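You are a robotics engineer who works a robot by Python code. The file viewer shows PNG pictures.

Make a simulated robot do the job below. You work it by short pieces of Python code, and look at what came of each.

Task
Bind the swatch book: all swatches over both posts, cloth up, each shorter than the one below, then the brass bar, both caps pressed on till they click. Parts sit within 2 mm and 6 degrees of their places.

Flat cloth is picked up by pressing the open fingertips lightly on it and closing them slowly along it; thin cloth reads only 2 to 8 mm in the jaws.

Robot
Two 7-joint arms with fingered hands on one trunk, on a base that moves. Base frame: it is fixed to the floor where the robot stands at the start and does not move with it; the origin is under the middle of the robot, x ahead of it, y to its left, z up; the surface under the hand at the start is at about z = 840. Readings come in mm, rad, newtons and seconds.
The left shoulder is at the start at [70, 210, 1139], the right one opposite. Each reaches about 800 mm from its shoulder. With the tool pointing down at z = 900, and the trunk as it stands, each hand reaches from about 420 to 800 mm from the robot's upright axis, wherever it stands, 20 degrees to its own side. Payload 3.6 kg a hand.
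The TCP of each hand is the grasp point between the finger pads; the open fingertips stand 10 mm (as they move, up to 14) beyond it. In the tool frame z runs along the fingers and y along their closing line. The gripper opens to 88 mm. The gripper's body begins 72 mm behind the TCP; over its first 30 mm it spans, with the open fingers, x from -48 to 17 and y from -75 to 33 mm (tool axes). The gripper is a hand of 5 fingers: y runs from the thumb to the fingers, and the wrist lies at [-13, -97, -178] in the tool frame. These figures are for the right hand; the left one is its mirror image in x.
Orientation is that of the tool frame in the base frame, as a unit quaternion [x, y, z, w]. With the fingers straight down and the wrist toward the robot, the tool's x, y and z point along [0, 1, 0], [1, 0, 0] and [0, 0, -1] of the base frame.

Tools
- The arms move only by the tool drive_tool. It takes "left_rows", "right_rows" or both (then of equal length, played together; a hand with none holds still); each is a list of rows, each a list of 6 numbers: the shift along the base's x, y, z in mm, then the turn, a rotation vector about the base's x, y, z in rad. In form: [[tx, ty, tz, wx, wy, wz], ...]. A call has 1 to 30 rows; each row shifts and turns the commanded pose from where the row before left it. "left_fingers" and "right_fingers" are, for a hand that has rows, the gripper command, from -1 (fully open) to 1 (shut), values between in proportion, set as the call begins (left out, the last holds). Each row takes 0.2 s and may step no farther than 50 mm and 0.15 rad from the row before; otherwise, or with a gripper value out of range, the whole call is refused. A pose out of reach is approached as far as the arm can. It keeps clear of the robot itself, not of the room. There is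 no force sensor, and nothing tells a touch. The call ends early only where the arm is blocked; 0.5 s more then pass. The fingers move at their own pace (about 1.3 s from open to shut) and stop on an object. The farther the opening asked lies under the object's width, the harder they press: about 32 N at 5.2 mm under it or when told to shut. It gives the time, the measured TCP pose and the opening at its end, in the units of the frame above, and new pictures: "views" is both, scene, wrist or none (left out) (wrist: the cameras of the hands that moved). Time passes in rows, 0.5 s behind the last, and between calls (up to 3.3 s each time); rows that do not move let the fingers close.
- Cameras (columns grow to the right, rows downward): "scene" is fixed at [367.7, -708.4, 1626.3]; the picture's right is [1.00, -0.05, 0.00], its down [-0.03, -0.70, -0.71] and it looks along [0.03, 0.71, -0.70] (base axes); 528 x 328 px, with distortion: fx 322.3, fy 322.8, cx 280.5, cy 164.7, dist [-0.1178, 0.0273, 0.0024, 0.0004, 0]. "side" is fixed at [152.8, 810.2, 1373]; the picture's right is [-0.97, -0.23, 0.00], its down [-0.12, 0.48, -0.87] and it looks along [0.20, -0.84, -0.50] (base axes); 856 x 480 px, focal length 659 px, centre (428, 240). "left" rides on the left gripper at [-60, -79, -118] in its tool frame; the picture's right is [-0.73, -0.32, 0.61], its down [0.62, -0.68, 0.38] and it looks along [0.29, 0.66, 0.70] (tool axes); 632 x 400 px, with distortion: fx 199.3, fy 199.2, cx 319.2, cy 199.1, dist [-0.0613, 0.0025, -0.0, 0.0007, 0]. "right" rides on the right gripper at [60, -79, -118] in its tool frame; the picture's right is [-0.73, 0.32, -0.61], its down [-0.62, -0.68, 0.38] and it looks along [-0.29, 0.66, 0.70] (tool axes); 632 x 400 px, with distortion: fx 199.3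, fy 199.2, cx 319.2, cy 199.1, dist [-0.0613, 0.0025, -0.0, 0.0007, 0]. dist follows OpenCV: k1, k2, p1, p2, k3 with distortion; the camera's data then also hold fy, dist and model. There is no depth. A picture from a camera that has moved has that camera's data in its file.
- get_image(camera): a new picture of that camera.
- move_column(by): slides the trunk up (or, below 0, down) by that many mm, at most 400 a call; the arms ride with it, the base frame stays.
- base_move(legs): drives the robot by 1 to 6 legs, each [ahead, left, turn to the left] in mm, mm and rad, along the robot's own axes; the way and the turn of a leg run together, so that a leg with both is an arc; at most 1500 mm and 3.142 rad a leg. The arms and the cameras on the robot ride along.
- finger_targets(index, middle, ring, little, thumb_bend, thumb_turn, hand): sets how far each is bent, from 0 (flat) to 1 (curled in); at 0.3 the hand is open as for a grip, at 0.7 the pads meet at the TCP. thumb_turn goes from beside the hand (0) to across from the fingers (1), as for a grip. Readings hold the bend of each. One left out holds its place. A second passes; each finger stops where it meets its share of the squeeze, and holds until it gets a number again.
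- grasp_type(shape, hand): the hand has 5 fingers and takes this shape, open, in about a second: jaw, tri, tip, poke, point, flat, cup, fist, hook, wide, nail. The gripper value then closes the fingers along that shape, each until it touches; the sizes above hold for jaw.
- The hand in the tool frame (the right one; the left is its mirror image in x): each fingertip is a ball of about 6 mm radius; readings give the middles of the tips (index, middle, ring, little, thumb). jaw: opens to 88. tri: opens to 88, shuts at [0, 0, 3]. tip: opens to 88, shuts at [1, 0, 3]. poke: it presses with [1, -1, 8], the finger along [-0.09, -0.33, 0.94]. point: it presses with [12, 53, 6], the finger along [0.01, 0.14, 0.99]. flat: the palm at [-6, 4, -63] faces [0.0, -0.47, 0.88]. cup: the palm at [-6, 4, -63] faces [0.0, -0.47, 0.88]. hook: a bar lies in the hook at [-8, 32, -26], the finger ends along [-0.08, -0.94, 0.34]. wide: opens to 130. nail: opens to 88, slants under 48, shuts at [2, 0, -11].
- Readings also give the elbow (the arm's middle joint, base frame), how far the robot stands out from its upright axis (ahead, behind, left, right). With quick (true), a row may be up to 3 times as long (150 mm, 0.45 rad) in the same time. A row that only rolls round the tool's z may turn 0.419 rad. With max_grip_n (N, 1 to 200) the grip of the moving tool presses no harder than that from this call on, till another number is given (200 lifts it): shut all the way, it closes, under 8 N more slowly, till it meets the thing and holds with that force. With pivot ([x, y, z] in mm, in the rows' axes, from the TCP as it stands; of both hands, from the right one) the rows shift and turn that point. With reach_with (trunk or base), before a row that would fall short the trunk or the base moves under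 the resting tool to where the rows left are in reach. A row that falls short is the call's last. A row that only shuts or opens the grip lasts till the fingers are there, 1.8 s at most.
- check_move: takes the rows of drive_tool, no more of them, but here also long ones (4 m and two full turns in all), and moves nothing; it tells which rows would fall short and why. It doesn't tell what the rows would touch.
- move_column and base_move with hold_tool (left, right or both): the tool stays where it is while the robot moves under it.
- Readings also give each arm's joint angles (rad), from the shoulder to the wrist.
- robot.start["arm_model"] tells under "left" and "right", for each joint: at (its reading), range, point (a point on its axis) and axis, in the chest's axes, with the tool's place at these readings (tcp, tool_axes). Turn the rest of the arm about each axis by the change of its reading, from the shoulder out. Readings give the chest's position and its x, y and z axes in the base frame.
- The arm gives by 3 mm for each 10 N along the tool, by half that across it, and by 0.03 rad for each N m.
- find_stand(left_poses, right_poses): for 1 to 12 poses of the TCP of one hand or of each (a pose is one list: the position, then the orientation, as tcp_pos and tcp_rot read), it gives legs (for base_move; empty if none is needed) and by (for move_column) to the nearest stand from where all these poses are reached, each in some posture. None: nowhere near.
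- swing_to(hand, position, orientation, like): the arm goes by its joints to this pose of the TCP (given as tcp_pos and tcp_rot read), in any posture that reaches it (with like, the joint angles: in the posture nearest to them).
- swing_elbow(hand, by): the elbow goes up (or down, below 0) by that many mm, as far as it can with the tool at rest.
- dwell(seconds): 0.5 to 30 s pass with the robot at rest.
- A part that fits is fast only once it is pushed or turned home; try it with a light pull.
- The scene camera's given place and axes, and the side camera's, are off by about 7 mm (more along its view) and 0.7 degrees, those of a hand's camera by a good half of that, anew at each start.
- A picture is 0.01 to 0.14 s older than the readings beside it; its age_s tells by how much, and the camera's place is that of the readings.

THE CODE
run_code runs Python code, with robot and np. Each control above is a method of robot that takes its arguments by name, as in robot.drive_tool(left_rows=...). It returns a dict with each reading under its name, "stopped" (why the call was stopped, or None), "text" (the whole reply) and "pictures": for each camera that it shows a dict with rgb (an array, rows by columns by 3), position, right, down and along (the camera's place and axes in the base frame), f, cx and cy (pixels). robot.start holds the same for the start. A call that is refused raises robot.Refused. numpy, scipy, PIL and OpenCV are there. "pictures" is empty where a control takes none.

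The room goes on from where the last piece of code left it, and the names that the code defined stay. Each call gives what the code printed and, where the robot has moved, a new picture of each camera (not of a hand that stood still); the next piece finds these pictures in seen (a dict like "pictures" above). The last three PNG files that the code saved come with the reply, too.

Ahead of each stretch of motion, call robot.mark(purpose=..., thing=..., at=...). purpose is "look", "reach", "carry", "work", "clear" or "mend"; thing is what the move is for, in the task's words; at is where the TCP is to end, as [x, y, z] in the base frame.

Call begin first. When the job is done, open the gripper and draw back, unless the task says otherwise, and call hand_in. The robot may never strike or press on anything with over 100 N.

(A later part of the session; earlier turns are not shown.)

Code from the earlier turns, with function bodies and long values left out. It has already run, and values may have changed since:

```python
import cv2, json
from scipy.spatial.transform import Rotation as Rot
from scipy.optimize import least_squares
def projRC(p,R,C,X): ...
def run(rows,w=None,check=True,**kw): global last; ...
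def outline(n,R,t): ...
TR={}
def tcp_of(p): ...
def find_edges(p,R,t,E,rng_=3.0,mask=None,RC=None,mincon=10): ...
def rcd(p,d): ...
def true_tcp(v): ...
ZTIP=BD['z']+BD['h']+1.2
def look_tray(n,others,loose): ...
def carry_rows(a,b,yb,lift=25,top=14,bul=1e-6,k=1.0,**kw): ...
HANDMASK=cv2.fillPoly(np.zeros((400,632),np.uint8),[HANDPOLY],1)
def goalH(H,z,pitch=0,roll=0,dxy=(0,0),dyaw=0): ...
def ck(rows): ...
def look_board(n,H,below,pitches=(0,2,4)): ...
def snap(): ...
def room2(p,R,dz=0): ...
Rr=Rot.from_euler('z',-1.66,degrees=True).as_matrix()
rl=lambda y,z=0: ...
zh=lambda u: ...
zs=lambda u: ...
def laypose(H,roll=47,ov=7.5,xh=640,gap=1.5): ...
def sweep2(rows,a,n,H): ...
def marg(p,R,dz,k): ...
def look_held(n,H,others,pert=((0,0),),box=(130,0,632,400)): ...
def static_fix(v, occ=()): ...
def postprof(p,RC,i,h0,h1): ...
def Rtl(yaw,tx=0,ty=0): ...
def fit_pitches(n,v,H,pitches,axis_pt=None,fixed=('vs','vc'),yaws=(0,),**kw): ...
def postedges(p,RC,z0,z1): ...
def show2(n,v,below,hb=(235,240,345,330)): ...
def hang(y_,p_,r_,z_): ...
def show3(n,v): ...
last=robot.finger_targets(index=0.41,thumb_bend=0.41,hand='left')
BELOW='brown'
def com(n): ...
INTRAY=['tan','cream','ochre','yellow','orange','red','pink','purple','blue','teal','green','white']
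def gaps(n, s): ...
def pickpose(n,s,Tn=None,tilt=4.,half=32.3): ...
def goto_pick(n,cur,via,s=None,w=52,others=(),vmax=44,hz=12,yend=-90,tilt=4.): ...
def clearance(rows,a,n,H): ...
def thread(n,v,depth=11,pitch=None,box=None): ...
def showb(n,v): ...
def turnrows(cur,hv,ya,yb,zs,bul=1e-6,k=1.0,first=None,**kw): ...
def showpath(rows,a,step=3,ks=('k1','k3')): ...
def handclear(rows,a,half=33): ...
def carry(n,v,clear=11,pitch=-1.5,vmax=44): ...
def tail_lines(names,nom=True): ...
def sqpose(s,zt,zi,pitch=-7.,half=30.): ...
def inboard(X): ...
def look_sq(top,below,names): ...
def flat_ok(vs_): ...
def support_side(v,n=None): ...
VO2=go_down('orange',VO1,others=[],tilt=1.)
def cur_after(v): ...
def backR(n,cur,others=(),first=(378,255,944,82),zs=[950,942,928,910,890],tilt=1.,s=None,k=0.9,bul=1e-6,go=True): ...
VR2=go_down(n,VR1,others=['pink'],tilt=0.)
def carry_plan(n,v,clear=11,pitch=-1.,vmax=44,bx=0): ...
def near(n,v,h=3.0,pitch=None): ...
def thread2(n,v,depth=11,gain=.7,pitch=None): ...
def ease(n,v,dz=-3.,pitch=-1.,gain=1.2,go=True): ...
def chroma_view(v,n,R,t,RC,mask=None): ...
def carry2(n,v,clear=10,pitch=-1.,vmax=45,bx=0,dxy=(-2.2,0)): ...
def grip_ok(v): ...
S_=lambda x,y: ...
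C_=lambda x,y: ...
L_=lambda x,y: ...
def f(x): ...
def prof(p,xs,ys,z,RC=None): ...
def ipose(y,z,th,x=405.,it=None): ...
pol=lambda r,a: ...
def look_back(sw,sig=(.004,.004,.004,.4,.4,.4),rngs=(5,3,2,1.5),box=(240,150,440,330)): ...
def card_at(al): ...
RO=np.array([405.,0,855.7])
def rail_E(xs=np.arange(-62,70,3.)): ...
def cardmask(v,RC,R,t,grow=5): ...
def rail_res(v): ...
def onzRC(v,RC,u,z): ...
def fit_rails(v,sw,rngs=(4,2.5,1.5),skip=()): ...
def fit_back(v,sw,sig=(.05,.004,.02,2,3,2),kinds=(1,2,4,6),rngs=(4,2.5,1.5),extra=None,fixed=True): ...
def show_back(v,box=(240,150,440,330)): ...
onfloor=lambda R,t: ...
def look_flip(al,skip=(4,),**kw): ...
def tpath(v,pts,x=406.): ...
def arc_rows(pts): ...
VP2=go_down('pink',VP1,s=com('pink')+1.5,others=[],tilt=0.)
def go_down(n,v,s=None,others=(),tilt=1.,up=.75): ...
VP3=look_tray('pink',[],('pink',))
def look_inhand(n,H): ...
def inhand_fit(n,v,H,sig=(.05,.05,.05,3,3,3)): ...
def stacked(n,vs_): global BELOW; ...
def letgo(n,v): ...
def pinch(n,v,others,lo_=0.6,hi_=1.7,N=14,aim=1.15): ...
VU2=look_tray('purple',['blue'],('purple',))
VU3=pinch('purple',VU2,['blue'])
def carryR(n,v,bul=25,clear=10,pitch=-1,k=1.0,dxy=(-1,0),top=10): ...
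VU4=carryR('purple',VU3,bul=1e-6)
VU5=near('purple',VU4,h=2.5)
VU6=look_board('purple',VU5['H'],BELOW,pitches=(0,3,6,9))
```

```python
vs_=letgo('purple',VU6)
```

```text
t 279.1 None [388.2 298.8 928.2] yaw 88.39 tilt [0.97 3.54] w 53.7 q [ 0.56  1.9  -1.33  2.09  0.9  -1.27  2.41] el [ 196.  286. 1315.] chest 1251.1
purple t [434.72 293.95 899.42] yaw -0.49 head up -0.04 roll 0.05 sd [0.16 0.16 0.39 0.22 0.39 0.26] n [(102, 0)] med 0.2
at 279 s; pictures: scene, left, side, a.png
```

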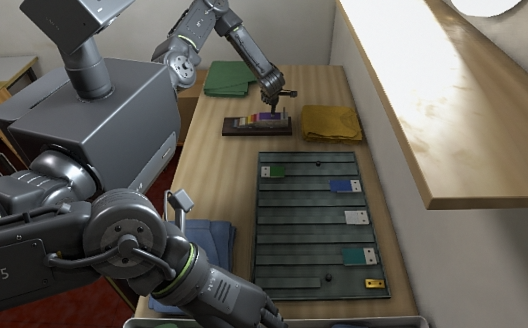

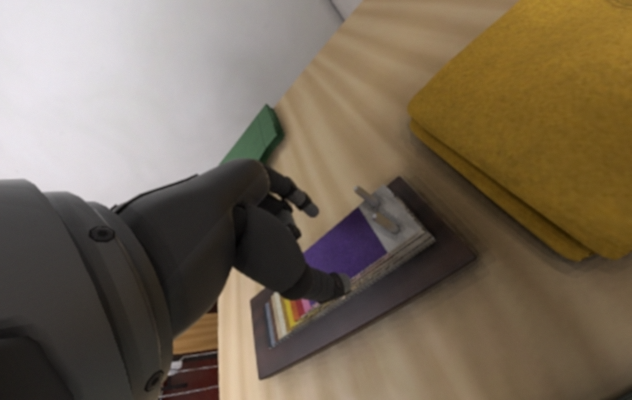

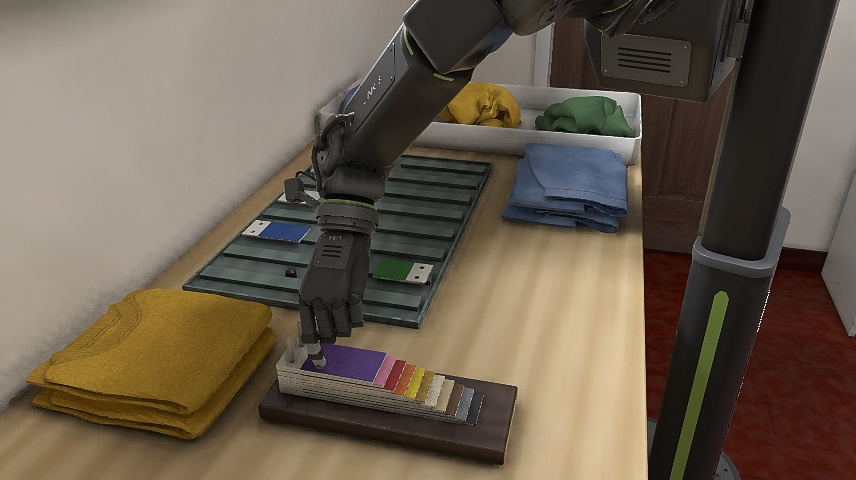

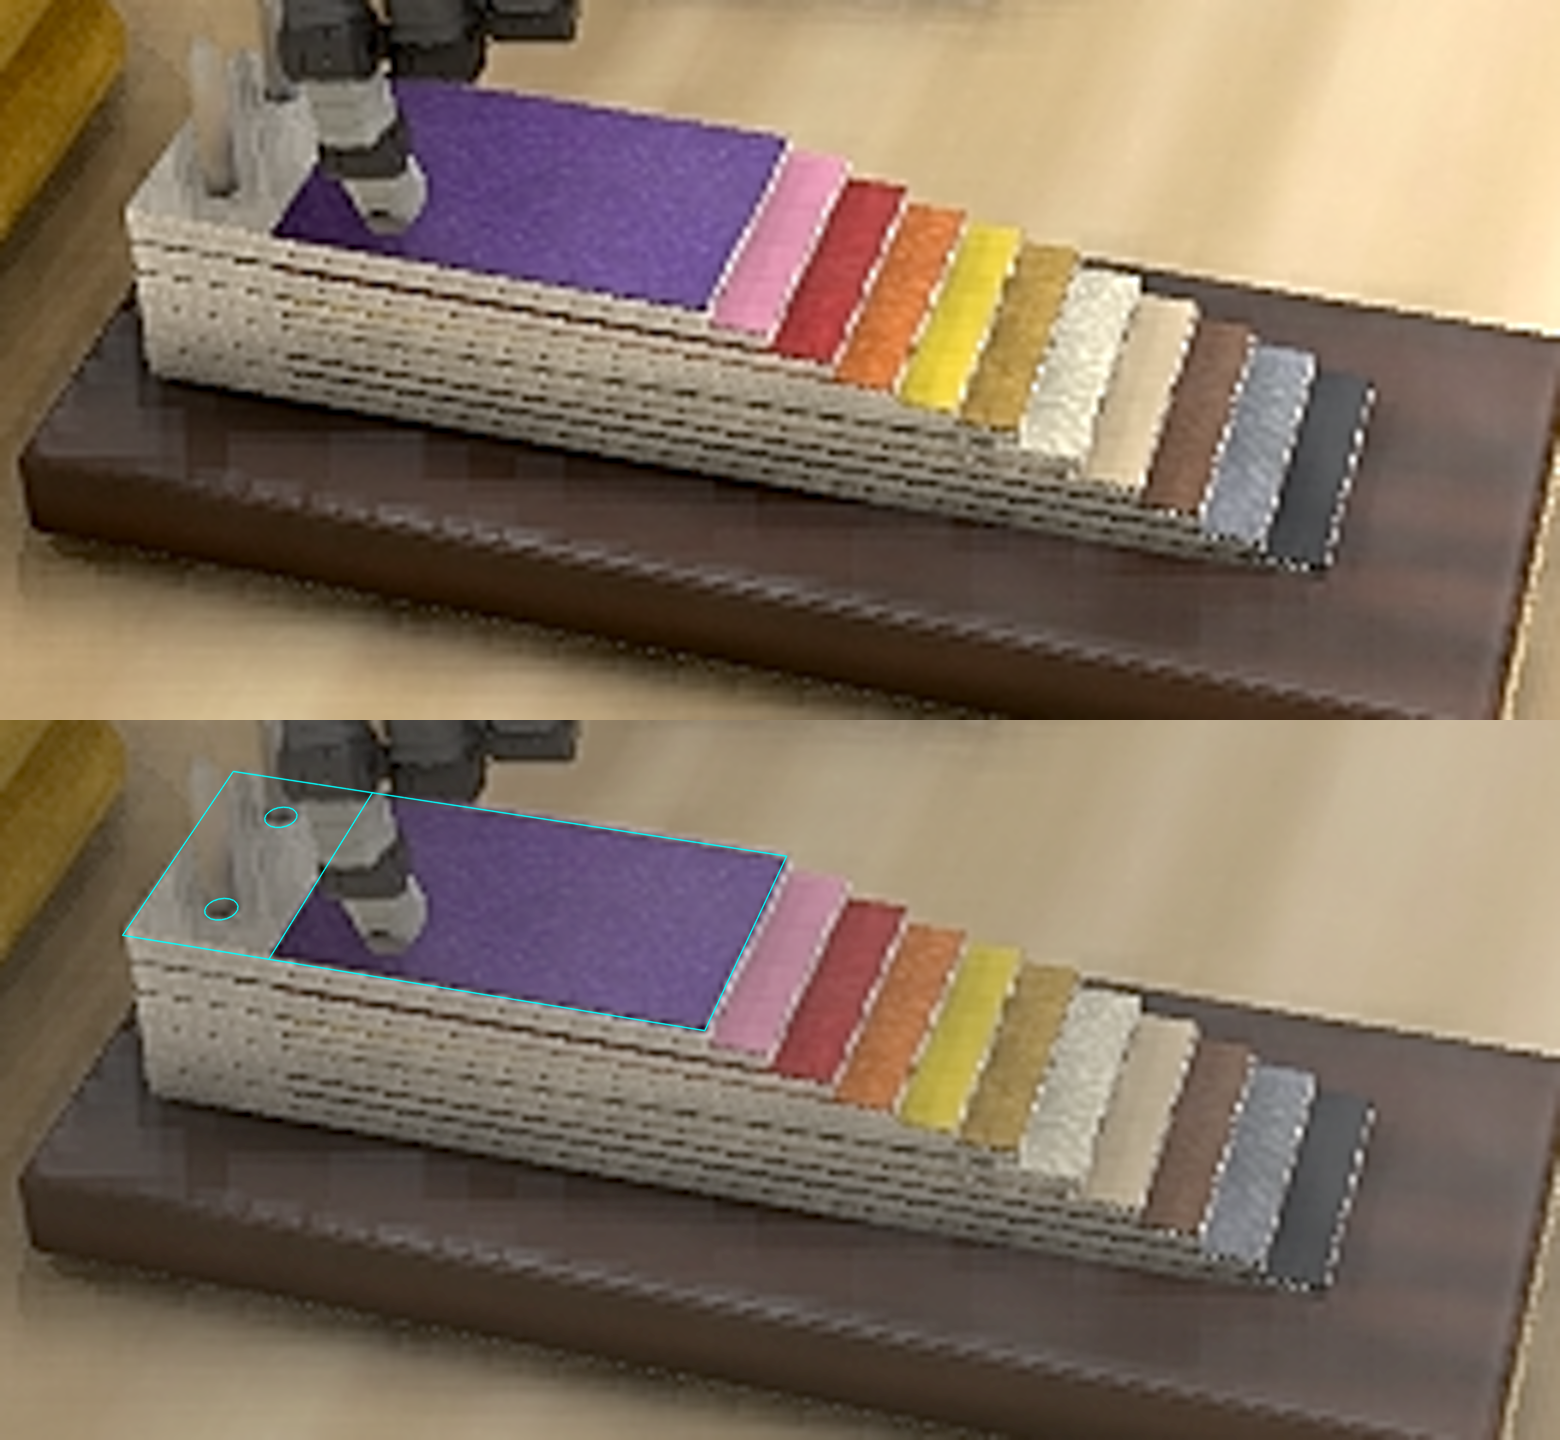

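```python
stacked('purple',vs_)
cur=cur_after(VU6); n='blue'; CURN=n; s=com(n)+1.3; print(gaps(n,s))
rows=backR(n,cur,first=(390,255,950,83),zs=[955,948,932,912,890],tilt=-2.,s=s,go=False); showpath(rows,cur,4)
VB1=backR(n,cur,others=['white'],first=(390,255,950,83),zs=[955,948,932,912,890],tilt=-2.,s=s)
```

```text
[30.0, 30.0]
24 (11.5, array([416., 237., 953.])) OK
[433. 232. 954.] 66 ['k1 psi -1.13..-0.09 best 0.30 q [-0.1  2.  -0.7  2.2  0.8 -1.1  2.4] el [ 253.  255. 1368.]', 'k3 psi -0.61..2.36 best 0.30 q [ 1.9  0.   2.3  2.2 -0.5 -0.5 -1.6] el [ 425.  -59. 1338.]']
[521. 183. 951.] 33 ['k1 psi -1.57..-0.09 best 0.45 q [ 0.1  1.8 -0.7  2.1  0.7 -1.   1.8] el [ 244.  279. 1300.]', 'k3 psi -1.83..2.18 best 0.35 q [ 1.8 -0.   2.2  2.1 -0.7 -0.7 -1.7] el [ 425.  -85. 1316.]']
[580. 114. 934.] -1 ['k1 psi -1.22..-0.26 best 0.50 q [-0.7  1.8  0.   1.9  0.7 -0.5  1.4] el [ 297.  253. 1299.]', 'k3 psi -2.53..1.75 best 0.63 q [ 1.   1.5 -1.5  1.9  0.8 -0.7  1. ] el [ 263.  276. 1232.]']
[609.  46. 912.] -34 ['k1 psi -0.87..-0.09 best 0.15 q [-1.   2.3 -0.   1.7 -1.5 -0.2 -2.7] el [ 384.  156. 1335.]', 'k3 psi -2.71..1.40 best 0.85 q [ 0.9  1.4 -1.3  1.7  1.3 -0.6  0.1] el [ 302.  250. 1198.]']
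[616.  -7. 887.] -67 ['k3 psi -2.53..1.05 best 0.75 q [ 1.2  1.2 -1.7  1.4  2.1 -0.6 -1. ] el [ 352.  207. 1194.]']
[613. -30. 872.] -92 ['k3 psi -2.27..0.87 best 0.52 q [ 1.2  1.  -1.7  1.2  2.3 -0.9 -1.5] el [ 380.  169. 1179.]']
24 (11.5, array([416., 237., 953.])) OK
t 285.1 None [609.9 -28.6 869.4] yaw -91.26 tilt [-1.28 -1.82] w 53.9 q [ 0.74  0.94 -0.89  1.19  1.82 -1.13 -1.37] el [ 351.  170. 1113.] chest 1247.8
d [-0.05  0.01 -0.  ] [-1.26  0.49  1.44] sd [1.34 0.93 0.46] true tcp [609.79 -28.71 871.33] {'blue': (55, 0, [1.1, 1.2, 0.2]), 'white': (11, 0, [-0.0, -0.0, 0.0])}
tcp in swatch frame [-40.4    0.23  12.61] tips [[-40.0, -31.3, 9.1], [-34.4, 4.4, 52.2], [-21.5, 7.7, 59.3], [-12.0, 8.5, 65.6], [-39.6, 33.1, 9.7]]
at 285 s; pictures: scene, left, side, a.png
```

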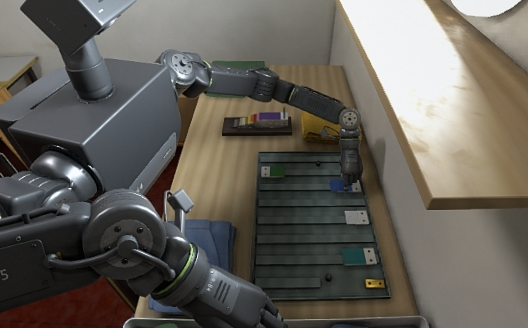

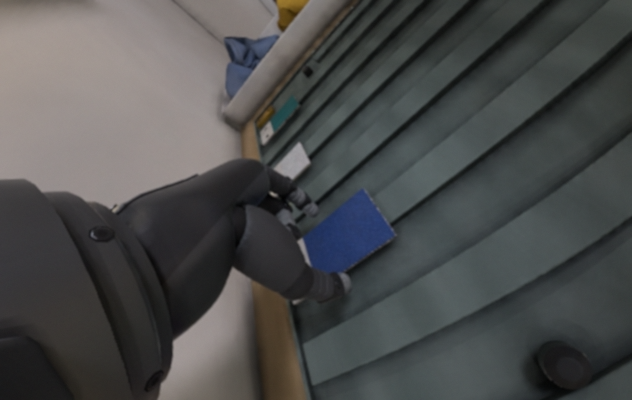

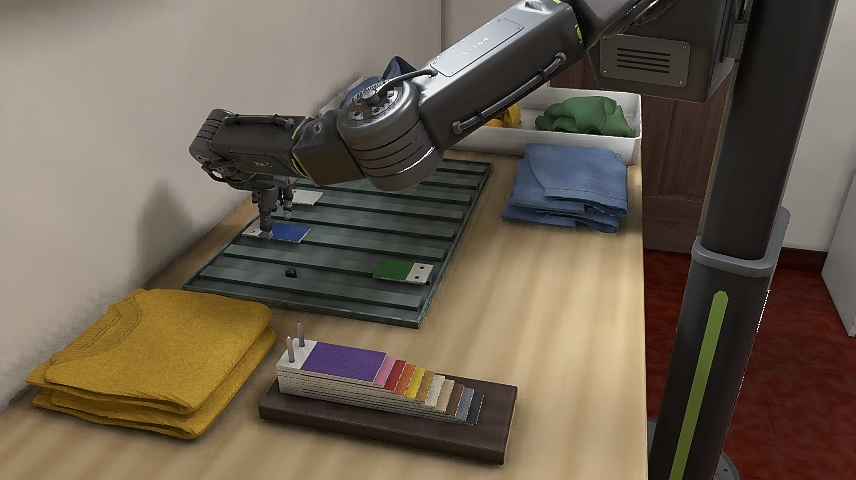

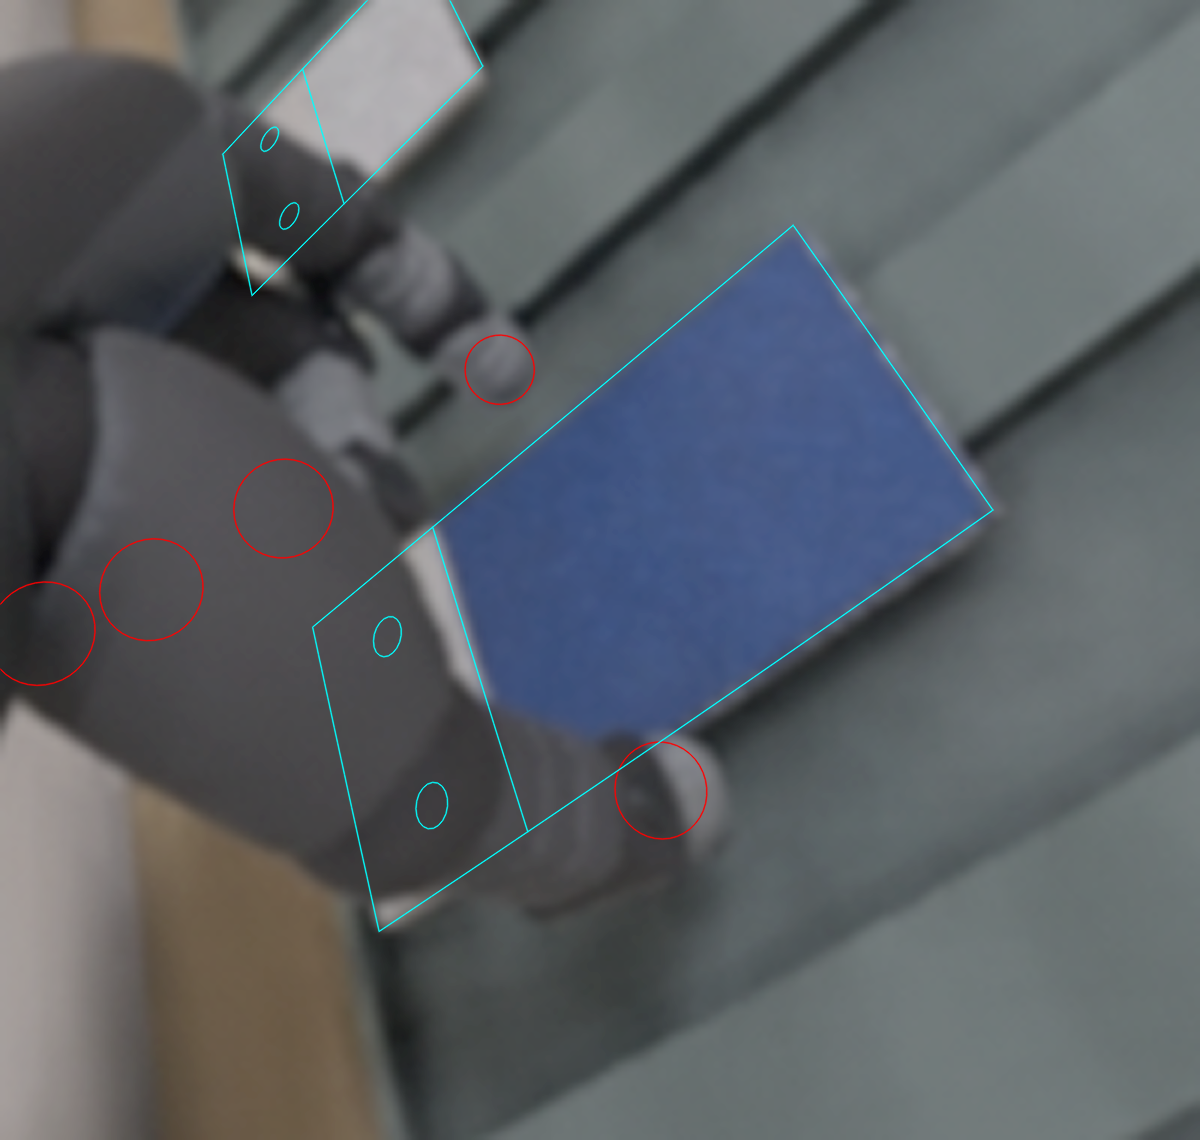

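```python
RAILY=np.array([y+64.53*k for k in range(-3,5) for y in (-165.55,-139.9)])
def rails_z(v,verbose=True):
    d0=v['d'].copy(); d=d0.copy(); sg=np.r_[[.002]*3,.5,2,2]; p=true_tcp(v)[0]
    xs=np.arange(max(p[0]-405-130,-62),min(p[0]-405+40,255),3.); m=HANDMASK.copy().astype(np.uint8); RC=rcd(v,d)
    for n_,(R_,t_) in [(k,TR[k]) for k in INTRAY]:
        P=np.vstack(outline(n_,R_,t_)[:4]); P=np.vstack([P,P-[0,0,11]])
        if ((P-RC[1])@RC[0][:,2]).min()<15: continue
        m2=np.zeros_like(m); cv2.fillPoly(m2,[cv2.convexHull(projRC(v,*RC,P).astype(np.float32)).astype(np.int32)],1); m|=cv2.dilate(m2,np.ones((11,11),np.uint8))
    for rg in (4,2.5,1.5):
        RC=rcd(v,d); E=rail_E(xs); E=E[(E[:,1]-p[1]>-150)&(E[:,1]-p[1]<110)]; uv,nn,con,nr=find_edges(v,Rr,RO,E,rg,m,RC,6); ok=np.isfinite(uv[:,0]); X=np.c_[E[ok,:2],np.zeros(ok.sum())]@Rr.T+RO
        def f(d):
            r=((projRC(v,*rcd(v,d),X)-uv[ok])*nn[ok]).sum(1)/.8; return np.r_[(d-d0)/sg,np.sign(r)*np.sqrt(np.log1p(r**2))]
        d=least_squares(f,d,x_scale=sg).x
    z=tcp_of(v)[0][2]+d[5]-858.7
    if verbose: print('rails',ok.sum(),'height over card top %.2f'%z,'vs card fit %.2f'%(p[2]-858.7),'dy %.2f'%(d[4]-d0[4]))
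    return z
for vv in (VR2,VP2,VP3,VO2,VU2,VU3,VB1): rails_z(vv)
```

```text
rails 120 height over card top 0.53 vs card fit 0.52 dy -0.72
rails 170 height over card top 0.33 vs card fit 0.56 dy -0.71
rails 173 height over card top 1.18 vs card fit 1.44 dy 0.40
rails 81 height over card top 0.61 vs card fit 1.40 dy 1.27
rails 175 height over card top 2.29 vs card fit 1.32 dy -0.53
rails 174 height over card top 2.38 vs card fit 0.82 dy 0.36
rails 306 height over card top 13.18 vs card fit 12.63 dy -1.27
at 285 s; pictures: none, as the robot has not moved
```

```python
VB2=go_down('blue',VB1,s=com('blue')+1.3,others=['white'],tilt=-2.,up=.25); _=inhand_fit('blue',VB2,VB2['H'],sig=(.004,.004,.03,3,3,3)); rails_z(VB2)
```

```text
move [  3.84  -0.33 -11.21]
t 286.2 None [614.2 -30.1 860.8] yaw -91.72 tilt [-0.71 -1.71] w 53.9 q [ 0.75  0.9  -0.89  1.14  1.8  -1.14 -1.4 ] el [ 355.  160. 1108.] chest 1247.8
d [0.05 0.02 0.01] [-0.35  1.31  3.03] sd [1.34 0.96 0.46] true tcp [613.72 -28.94 862.08] {'blue': (45, 0, [0.6, 0.0, -0.1]), 'white': (12, 0, [-0.0, -0.0, 0.0])}
tcp in swatch frame [-37.11  -0.03   3.36] tips [[-37.0, -31.5, -0.6], [-31.0, 3.6, 42.9], [-18.0, 6.8, 50.1], [-8.5, 7.3, 56.4], [-36.1, 32.8, 0.9]]
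blue 45 tcp in card [-37.19   0.3    3.96] nominal tips z [1.1  1.42] pitch 1.8 sd [0.23 0.21 0.16 0.06 0.24 0.4 ]
rails 295 height over card top 3.23 vs card fit 3.38 dy -1.90
at 286 s; pictures: scene, left, side, a.png
```

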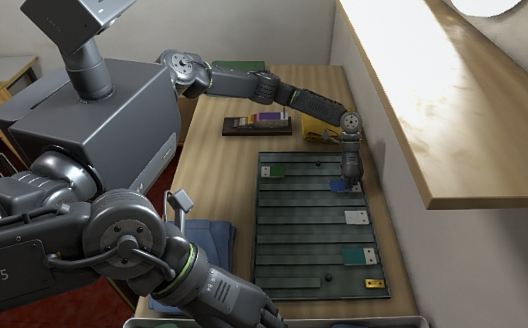

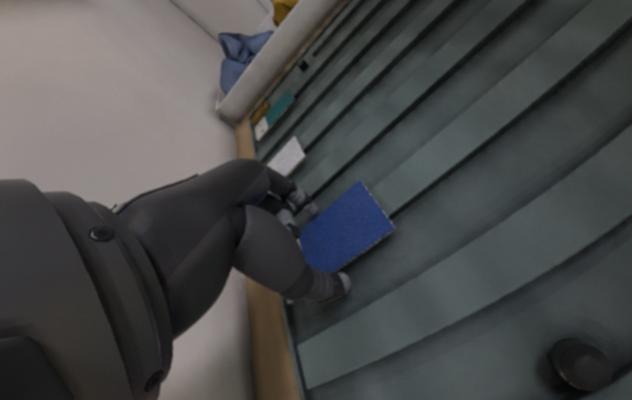

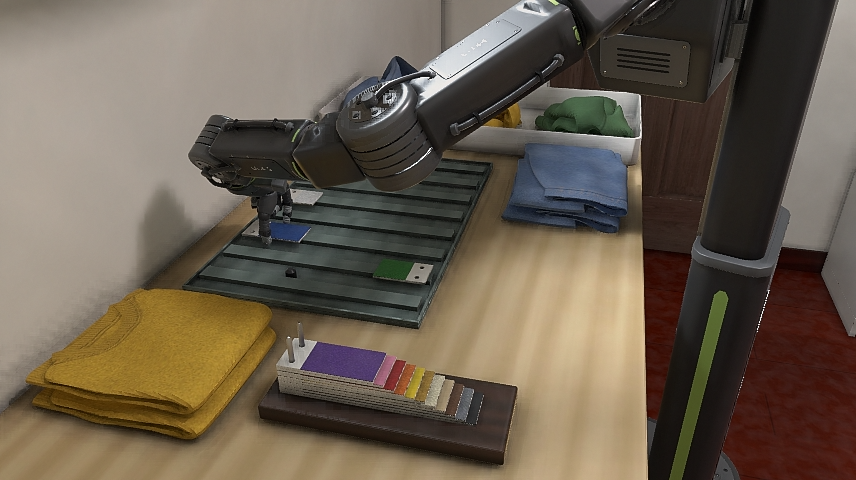

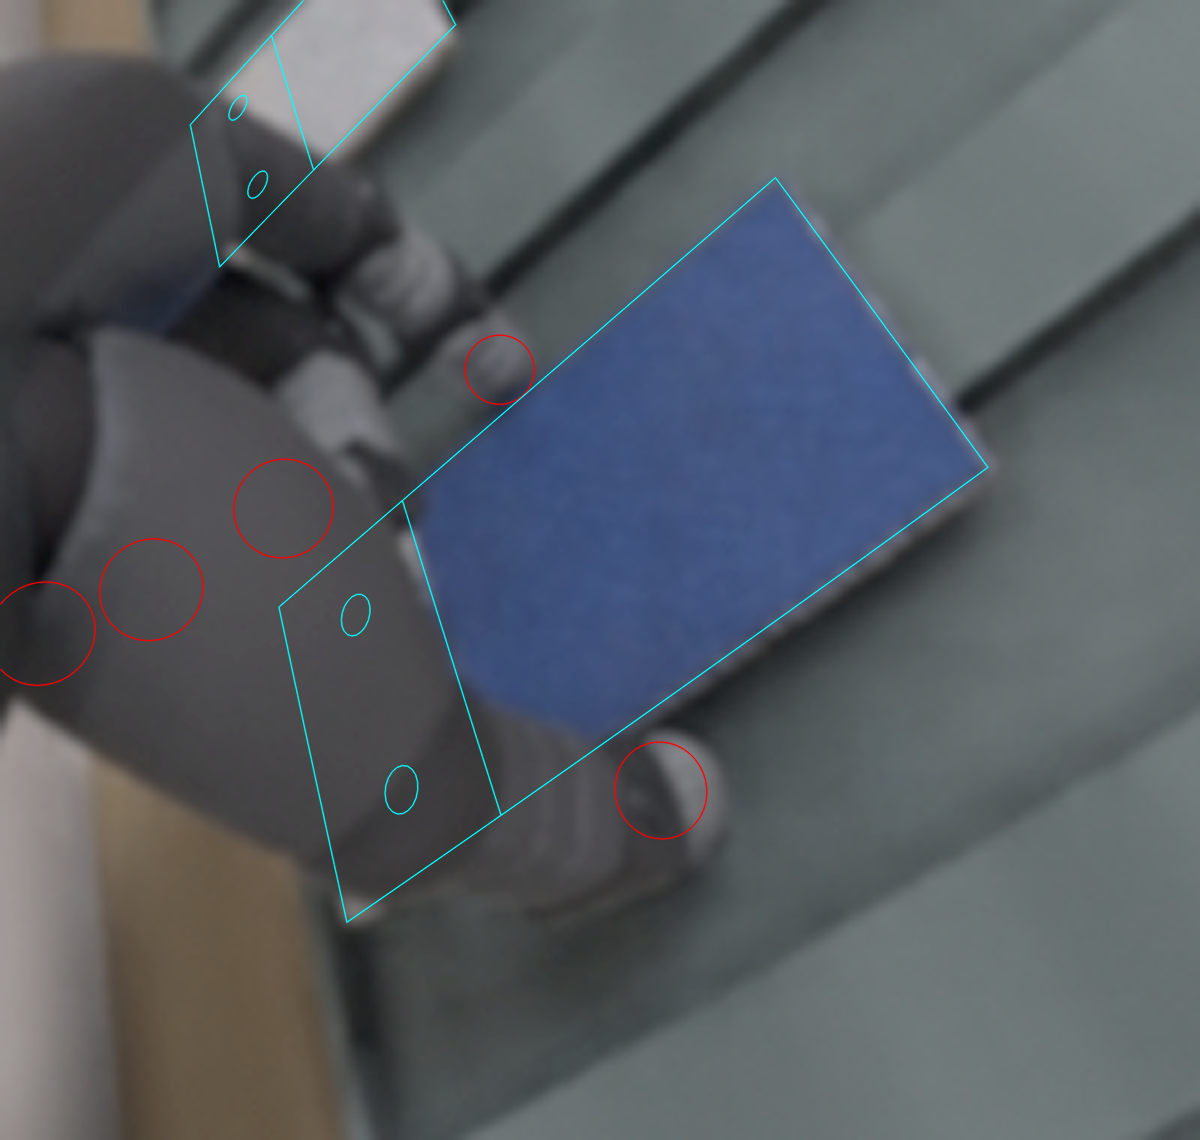

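```python
def recheck(n,others):
    v=look_tray(n,list(others),(n,)); inhand_fit(n,v,v['H'],sig=(.004,.004,.03,3,3,3)); rails_z(v); return v
run([[0.3,0,-2.15,0,0,0],[0]*6])
VB2=recheck('blue',['white'])
```

```text
t 286.9 None [615.1 -29.4 857.9] yaw -91.72 tilt [-0.71 -1.71] w 53.9 q [ 0.75  0.9  -0.89  1.12  1.8  -1.14 -1.41] el [ 353.  158. 1107.] chest 1247.8
d [0.04 0.03 0.01] [-0.35  0.9   1.96] sd [1.34 0.96 0.45] true tcp [614.68 -28.24 859.31] {'blue': (46, 0, [0.5, 0.2, -0.2]), 'white': (13, 0, [-0.0, -0.0, 0.0])}
tcp in swatch frame [-36.01   0.51   0.58] tips [[-35.9, -30.9, -3.3], [-29.9, 4.2, 40.2], [-16.9, 7.4, 47.3], [-7.4, 8.0, 53.6], [-35.1, 33.4, -1.9]]
blue 46 tcp in card [-36.09   0.84   1.23] nominal tips z [-1.6  -1.34] pitch 1.7 sd [0.23 0.21 0.15 0.06 0.25 0.4 ]
rails 295 height over card top 0.40 vs card fit 0.61 dy -2.15
at 287 s; pictures: scene, side, a.png
```

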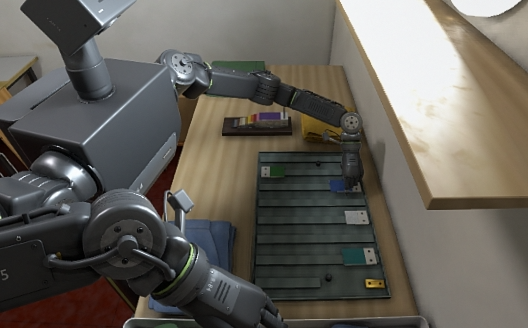

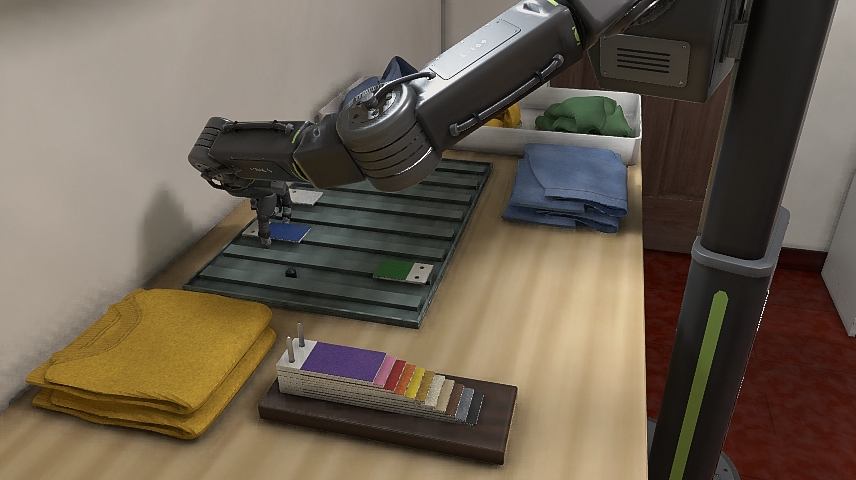

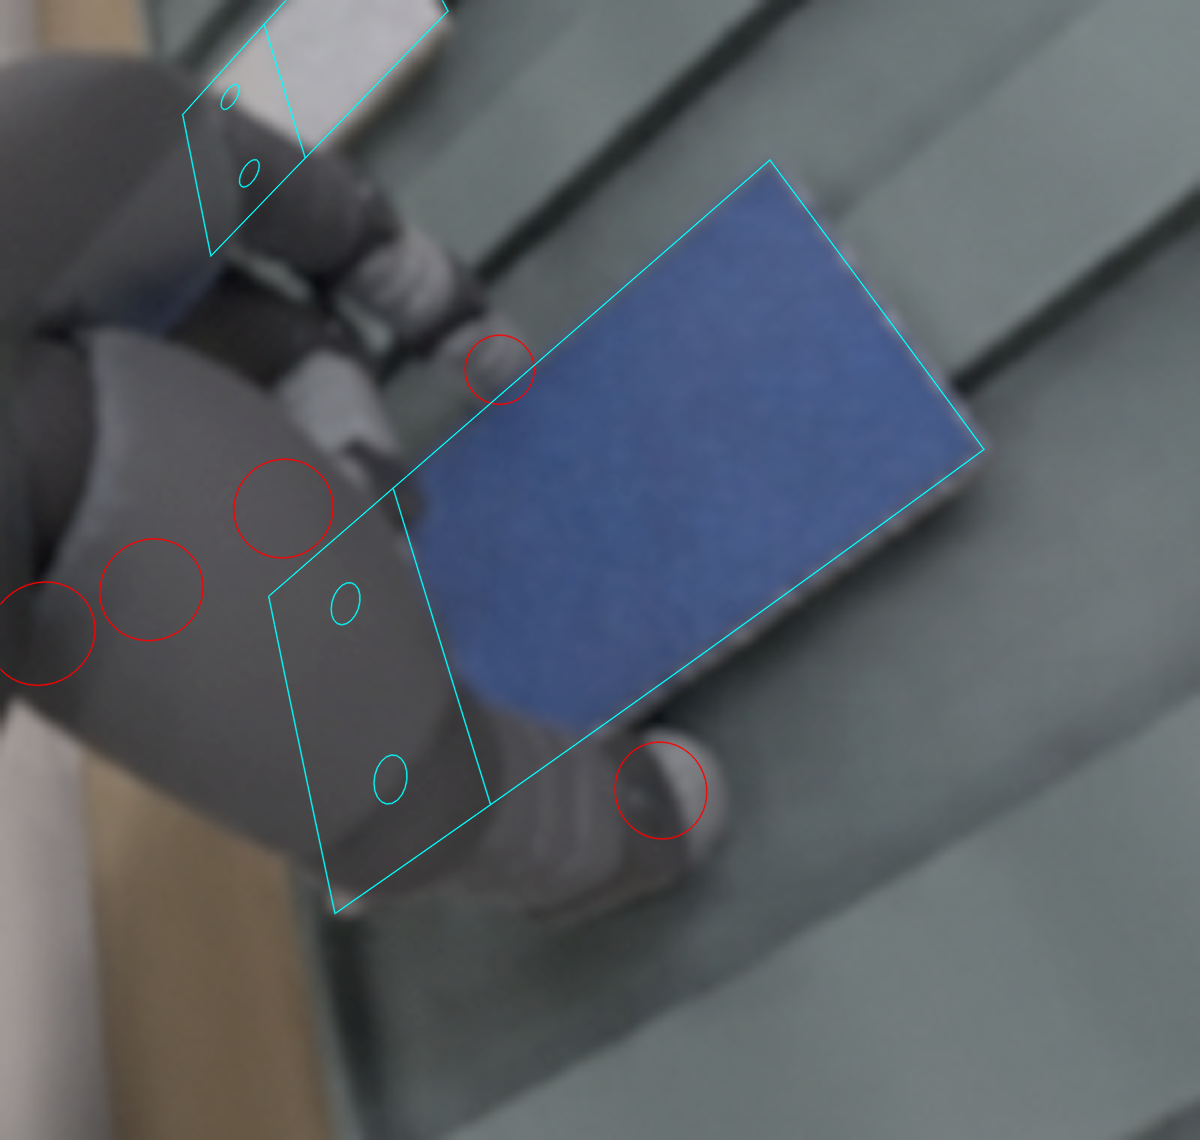

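```python
run([[0,-0.6,0.65,0,0,0],[0]*6,[0]*6])
VB2=recheck('blue',['white'])
VB3=pinch('blue',VB2,['white'],lo_=0.75,hi_=1.75); rails_z(VB3)
```

```text
t 287.5 None [615.  -29.5 858.2] yaw -91.72 tilt [-0.71 -1.71] w 53.9 q [ 0.75  0.9  -0.89  1.13  1.8  -1.14 -1.41] el [ 353.  158. 1107.] chest 1247.8
d [0.03 0.01 0.  ] [-0.4   0.77  1.97] sd [1.34 0.96 0.45] true tcp [614.56 -28.49 859.57] {'blue': (45, 0, [0.6, 0.1, -0.3]), 'white': (12, 0, [-0.0, -0.0, 0.0])}
tcp in swatch frame [-36.22   0.32   0.85] tips [[-36.0, -31.1, -3.1], [-30.1, 4.0, 40.4], [-17.1, 7.2, 47.6], [-7.6, 7.8, 53.9], [-35.3, 33.2, -1.6]]
blue 46 tcp in card [-36.28   0.59   1.36] nominal tips z [-1.48 -1.2 ] pitch 1.8 sd [0.23 0.21 0.15 0.06 0.25 0.4 ]
rails 295 height over card top 0.71 vs card fit 0.87 dy -2.05
t 288.5 None [615.  -29.5 858.1] yaw -91.72 tilt [-0.71 -1.71] w 41.6 q [ 0.75  0.9  -0.89  1.12  1.8  -1.14 -1.41] el [ 353.  158. 1107.] chest 1247.8
[[0.7, 26.6, 2.6], [7.8, -3.7, -42.7], [20.8, -6.5, -48.8], [30.3, -7.3, -53.7], [-0.2, -28.6, 2.8]]
d [0.04 0.02 0.  ] [-0.28  0.52  1.93] sd [1.34 0.96 0.45] true tcp [614.69 -28.64 859.43] {'blue': (45, 0, [0.1, 0.8, -0.3]), 'white': (12, 0, [-0.0, -0.0, 0.0])}
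tcp in swatch frame [-36.15  -0.82   0.71] tips [[-35.3, -27.4, -1.6], [-29.7, 3.3, 43.6], [-16.9, 6.1, 50.1], [-7.5, 7.0, 55.3], [-36.3, 27.8, -2.4]]
blue 45 tcp in card [-36.16  -0.85   0.76] nominal tips z [-1.99 -1.91] pitch 1.7 sd [0.4  0.16 0.15 0.07 0.32 0.48]
rails 295 height over card top 0.67 vs card fit 0.73 dy -1.86
at 289 s; pictures: scene, left, side, a.png
```

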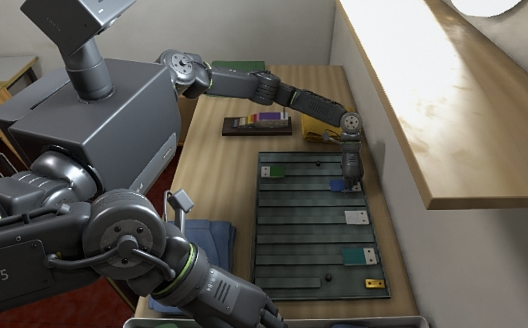

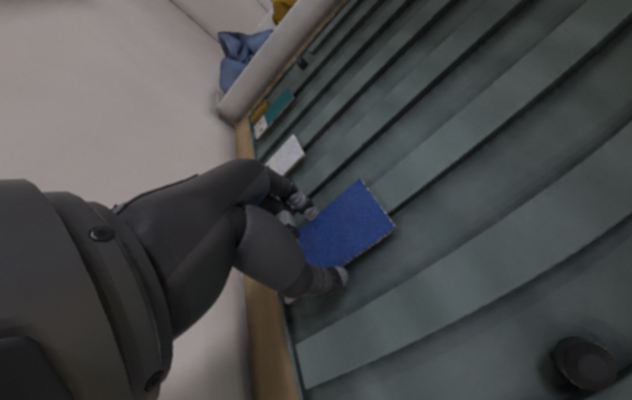

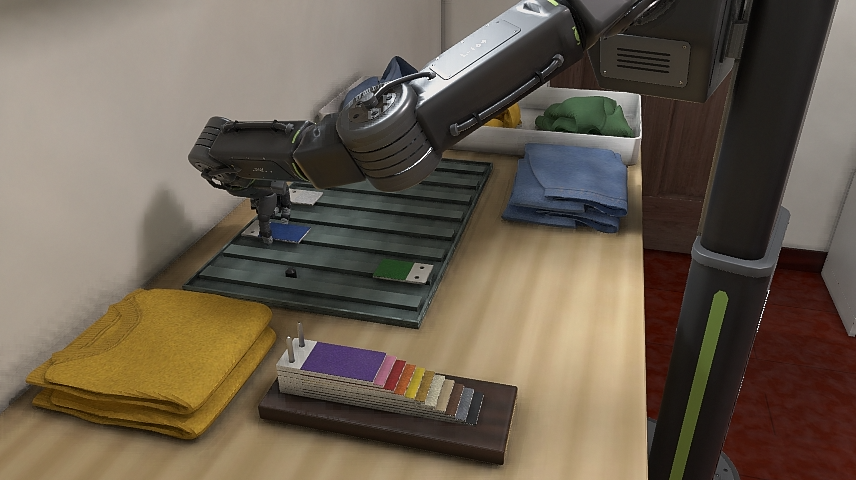

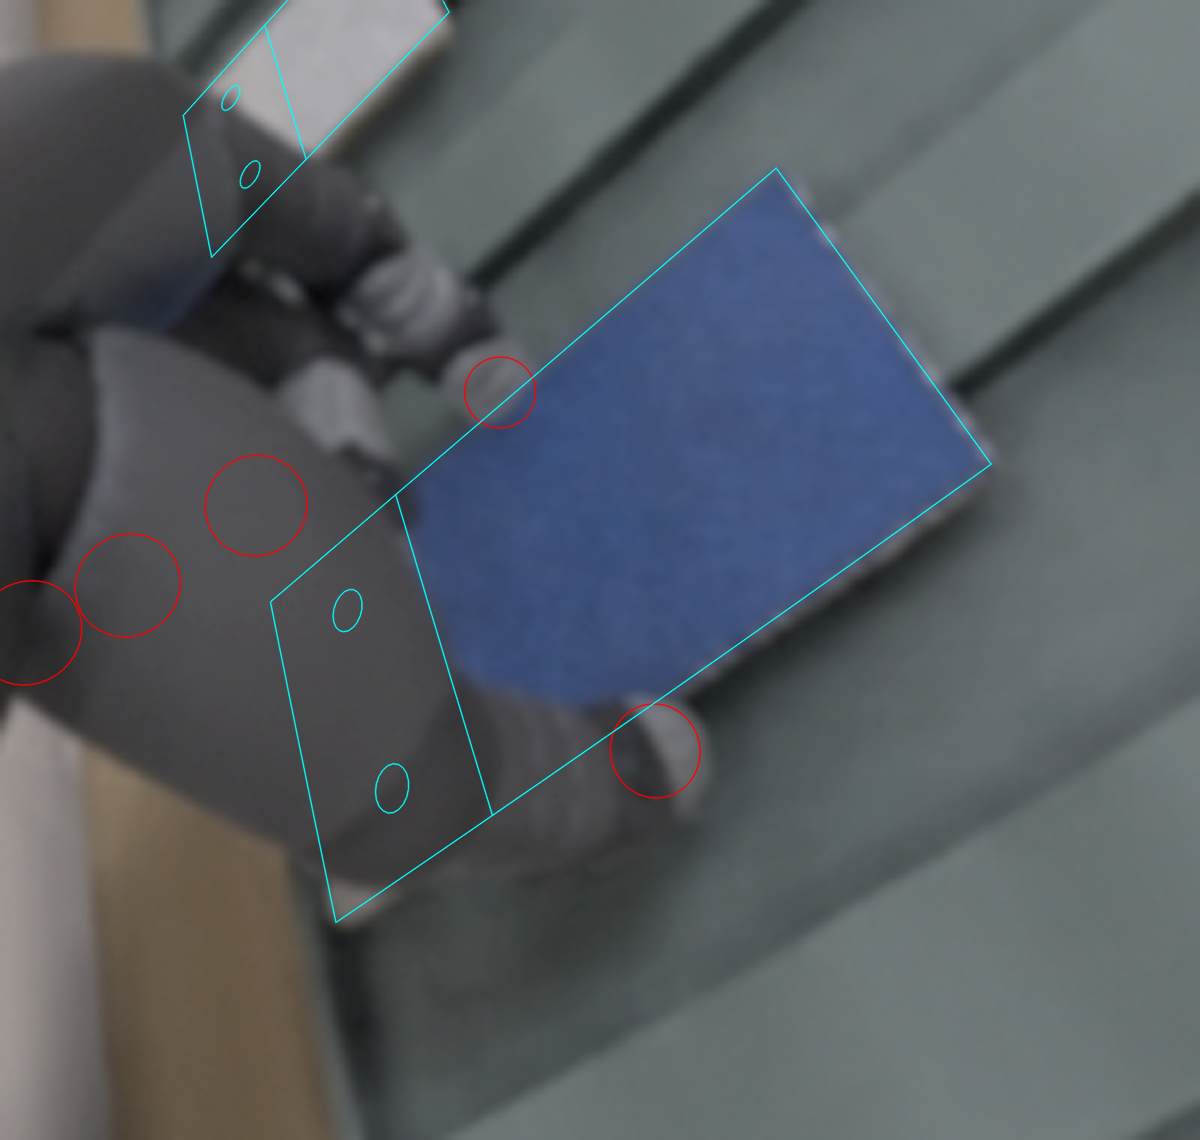

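```python
VB4=carry2('blue',VB3,clear=10,dxy=(-2.5,0),bx=-15)
```

```text
[394.93 294.86 949.27] -91.2 [-0.54 -0.76  0.  ] 12 (10.0, array([395., 295., 949.])) OK
t 291.7 None [395.4 293.8 948.8] yaw -91.03 tilt [-1.04 -0.79] w 40.7 q [ 0.57  1.88 -1.42  1.39  2.77 -1.2  -2.31] el [ 198.  289. 1307.] chest 1249.6
[[-0.1, 26.1, 3.2], [6.9, -2.4, -49.3], [20.9, -3.8, -54.9], [30.7, -5.5, -58.5], [0.7, -27.9, 1.7]]
blue score 114 (start 3) t [431.48 292.04 949.21] yaw -2.00 head up -0.17 roll 0.98 d [-0.11 -0.21  0.07] [ 0.29 -1.93  1.64]
   tcp in swatch frame [-37.22  -1.31   0.16] pitch in hand 1.24 tips [[-36.8, -27.5, -2.1], [-31.5, 3.0, 49.5], [-17.6, 4.8, 55.3], [-7.9, 6.8, 59.1], [-36.9, 26.5, -2.5]]
   off aim [-2.07 -2.83] height of underside over tips 11.3 yaw err -0.76
at 292 s; pictures: scene, left, side, a.png
```

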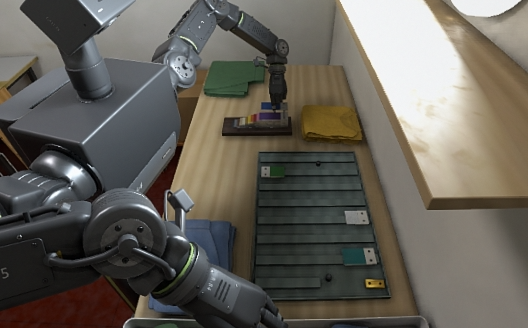

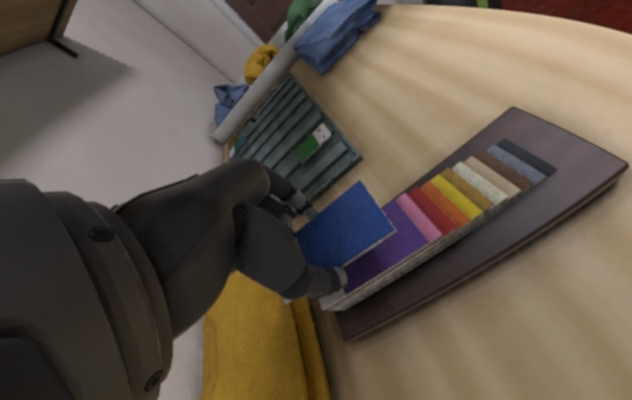

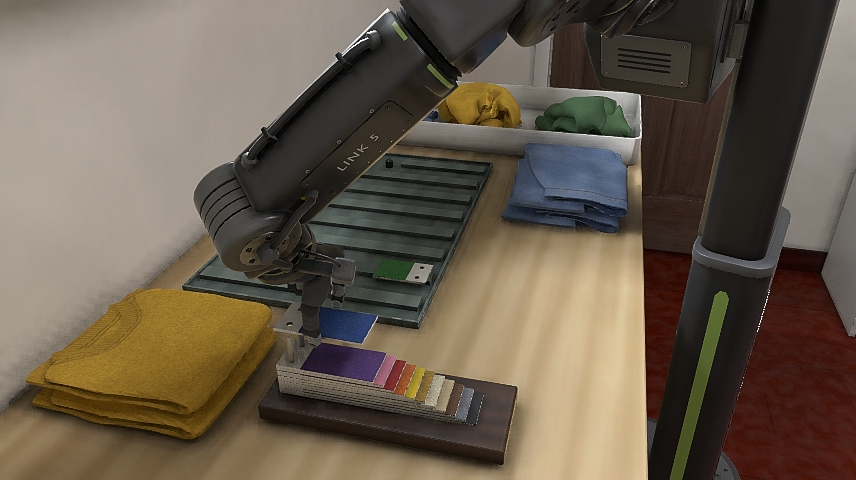

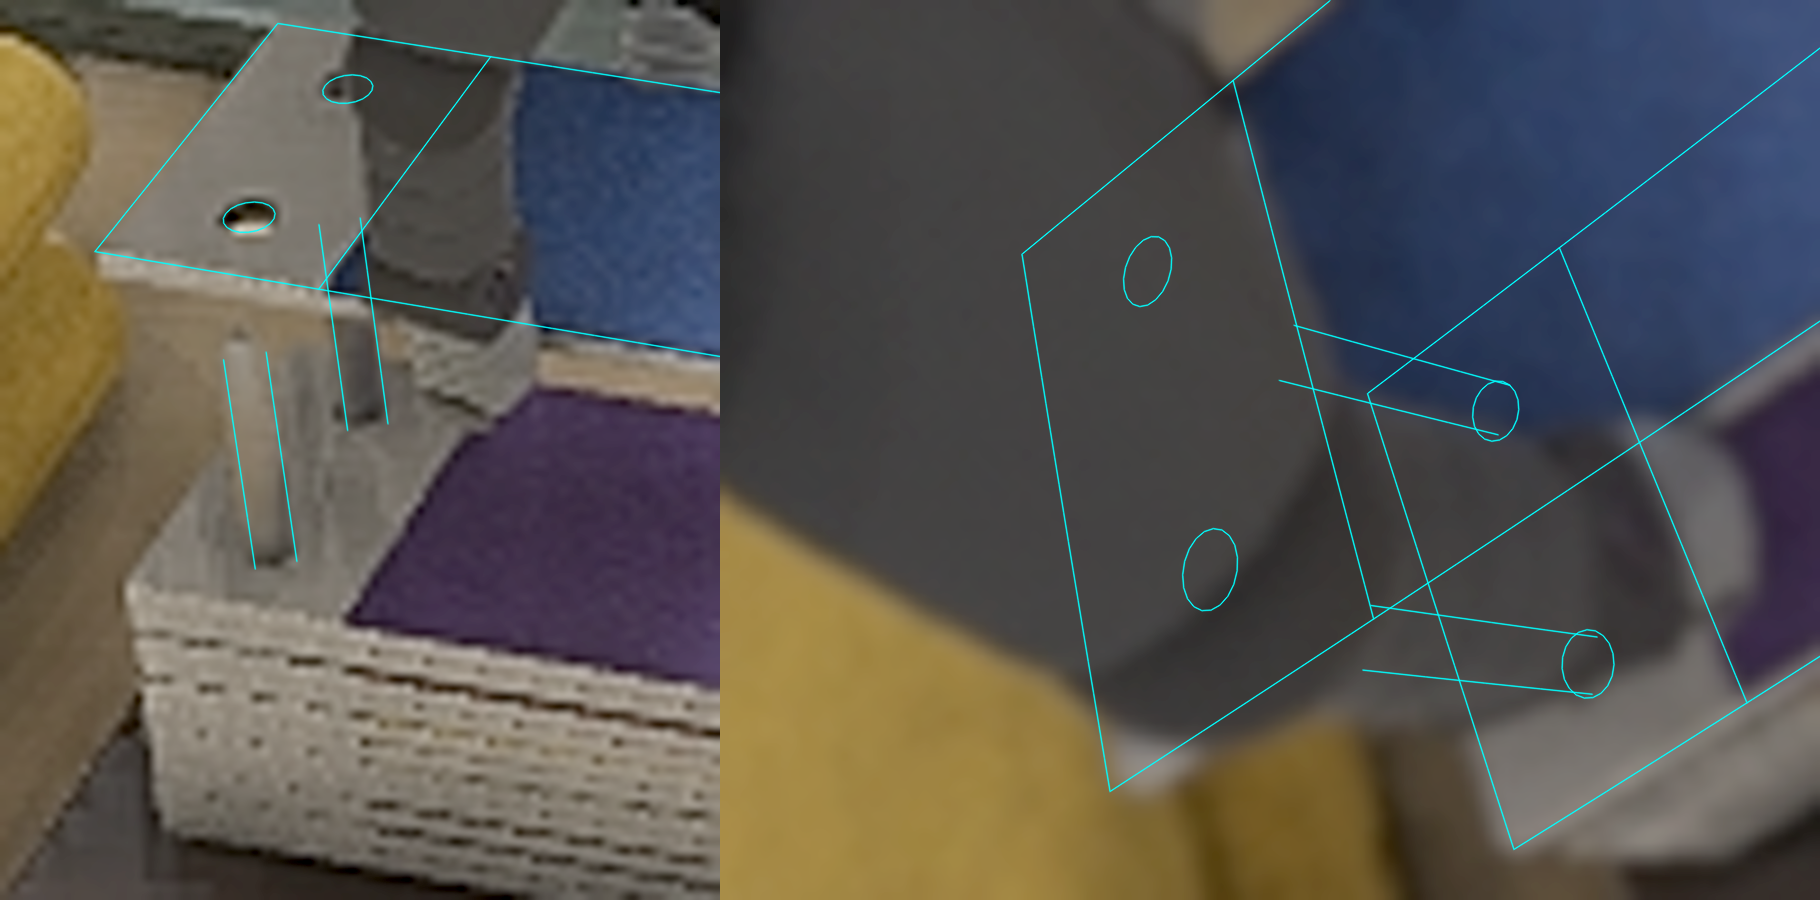

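```python
def near(n,v,h=2.5,pitch=None,dxy=(.4,0)):
    H=v['H']; cur=true_tcp(v); Rs,ts=v['sw']
    pt=np.degrees(np.arcsin(Rs[2,0])) if pitch is None else pitch; rl=np.degrees(np.arcsin(Rs[2,1]))
    g=goalH(H,ZTIP+3+h,pitch=pt,roll=rl,dxy=dxy); d=g[0]-cur[0]; w=Rot.from_matrix(g[1]@cur[1].T).as_rotvec(); print('move',d,np.degrees(w))
    run([[float(x) for x in np.r_[d,w]*f] for f in (.55,.45)])
    v=look_board(n,H,BELOW,pitches=(-3,0,3)); showb(n,v); inhand_fit(n,v,v['H']); return v
inhand_fit('blue',VB4,VB4['H'])
VB5=near('blue',VB4,pitch=-1.)
```

```text
blue 44 tcp in card [-36.75  -1.4   -0.07] nominal tips z [-1.94 -3.63] pitch 1.6 sd [1.4  0.59 0.26 0.21 1.31 2.11]
move [ 2.5   2.34 -8.23] [0.02 0.83 0.76]
t 292.6 None [397.8 295.9 939.1] yaw -90.23 tilt [-0.57  0.34] w 40.7 q [ 0.56  1.85 -1.42  1.36  2.76 -1.2  -2.29] el [ 204.  291. 1300.] chest 1249.6
blue score 114 (start 3) t [433.62 293.99 938.67] yaw -2.39 head up -1.58 roll 1.96 d [-0.09 -0.21  0.03] [ 0.2  -1.07  1.89]
   tcp in swatch frame [-36.66  -1.24   0.44] pitch in hand 1.45 tips [[-36.5, -27.4, -2.4], [-31.2, 3.7, 49.7], [-17.4, 5.9, 55.6], [-7.8, 8.1, 59.4], [-37.0, 26.6, -2.5]]
   off aim [ 0.03 -0.86] height of underside over tips 0.7 yaw err -1.16
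blue 45 tcp in card [-36.1   -1.49   0.08] nominal tips z [-1.46 -3.82] pitch 2.0 sd [1.37 0.58 0.24 0.18 1.25 2.1 ]
at 293 s; pictures: scene, left, side, a.png
```

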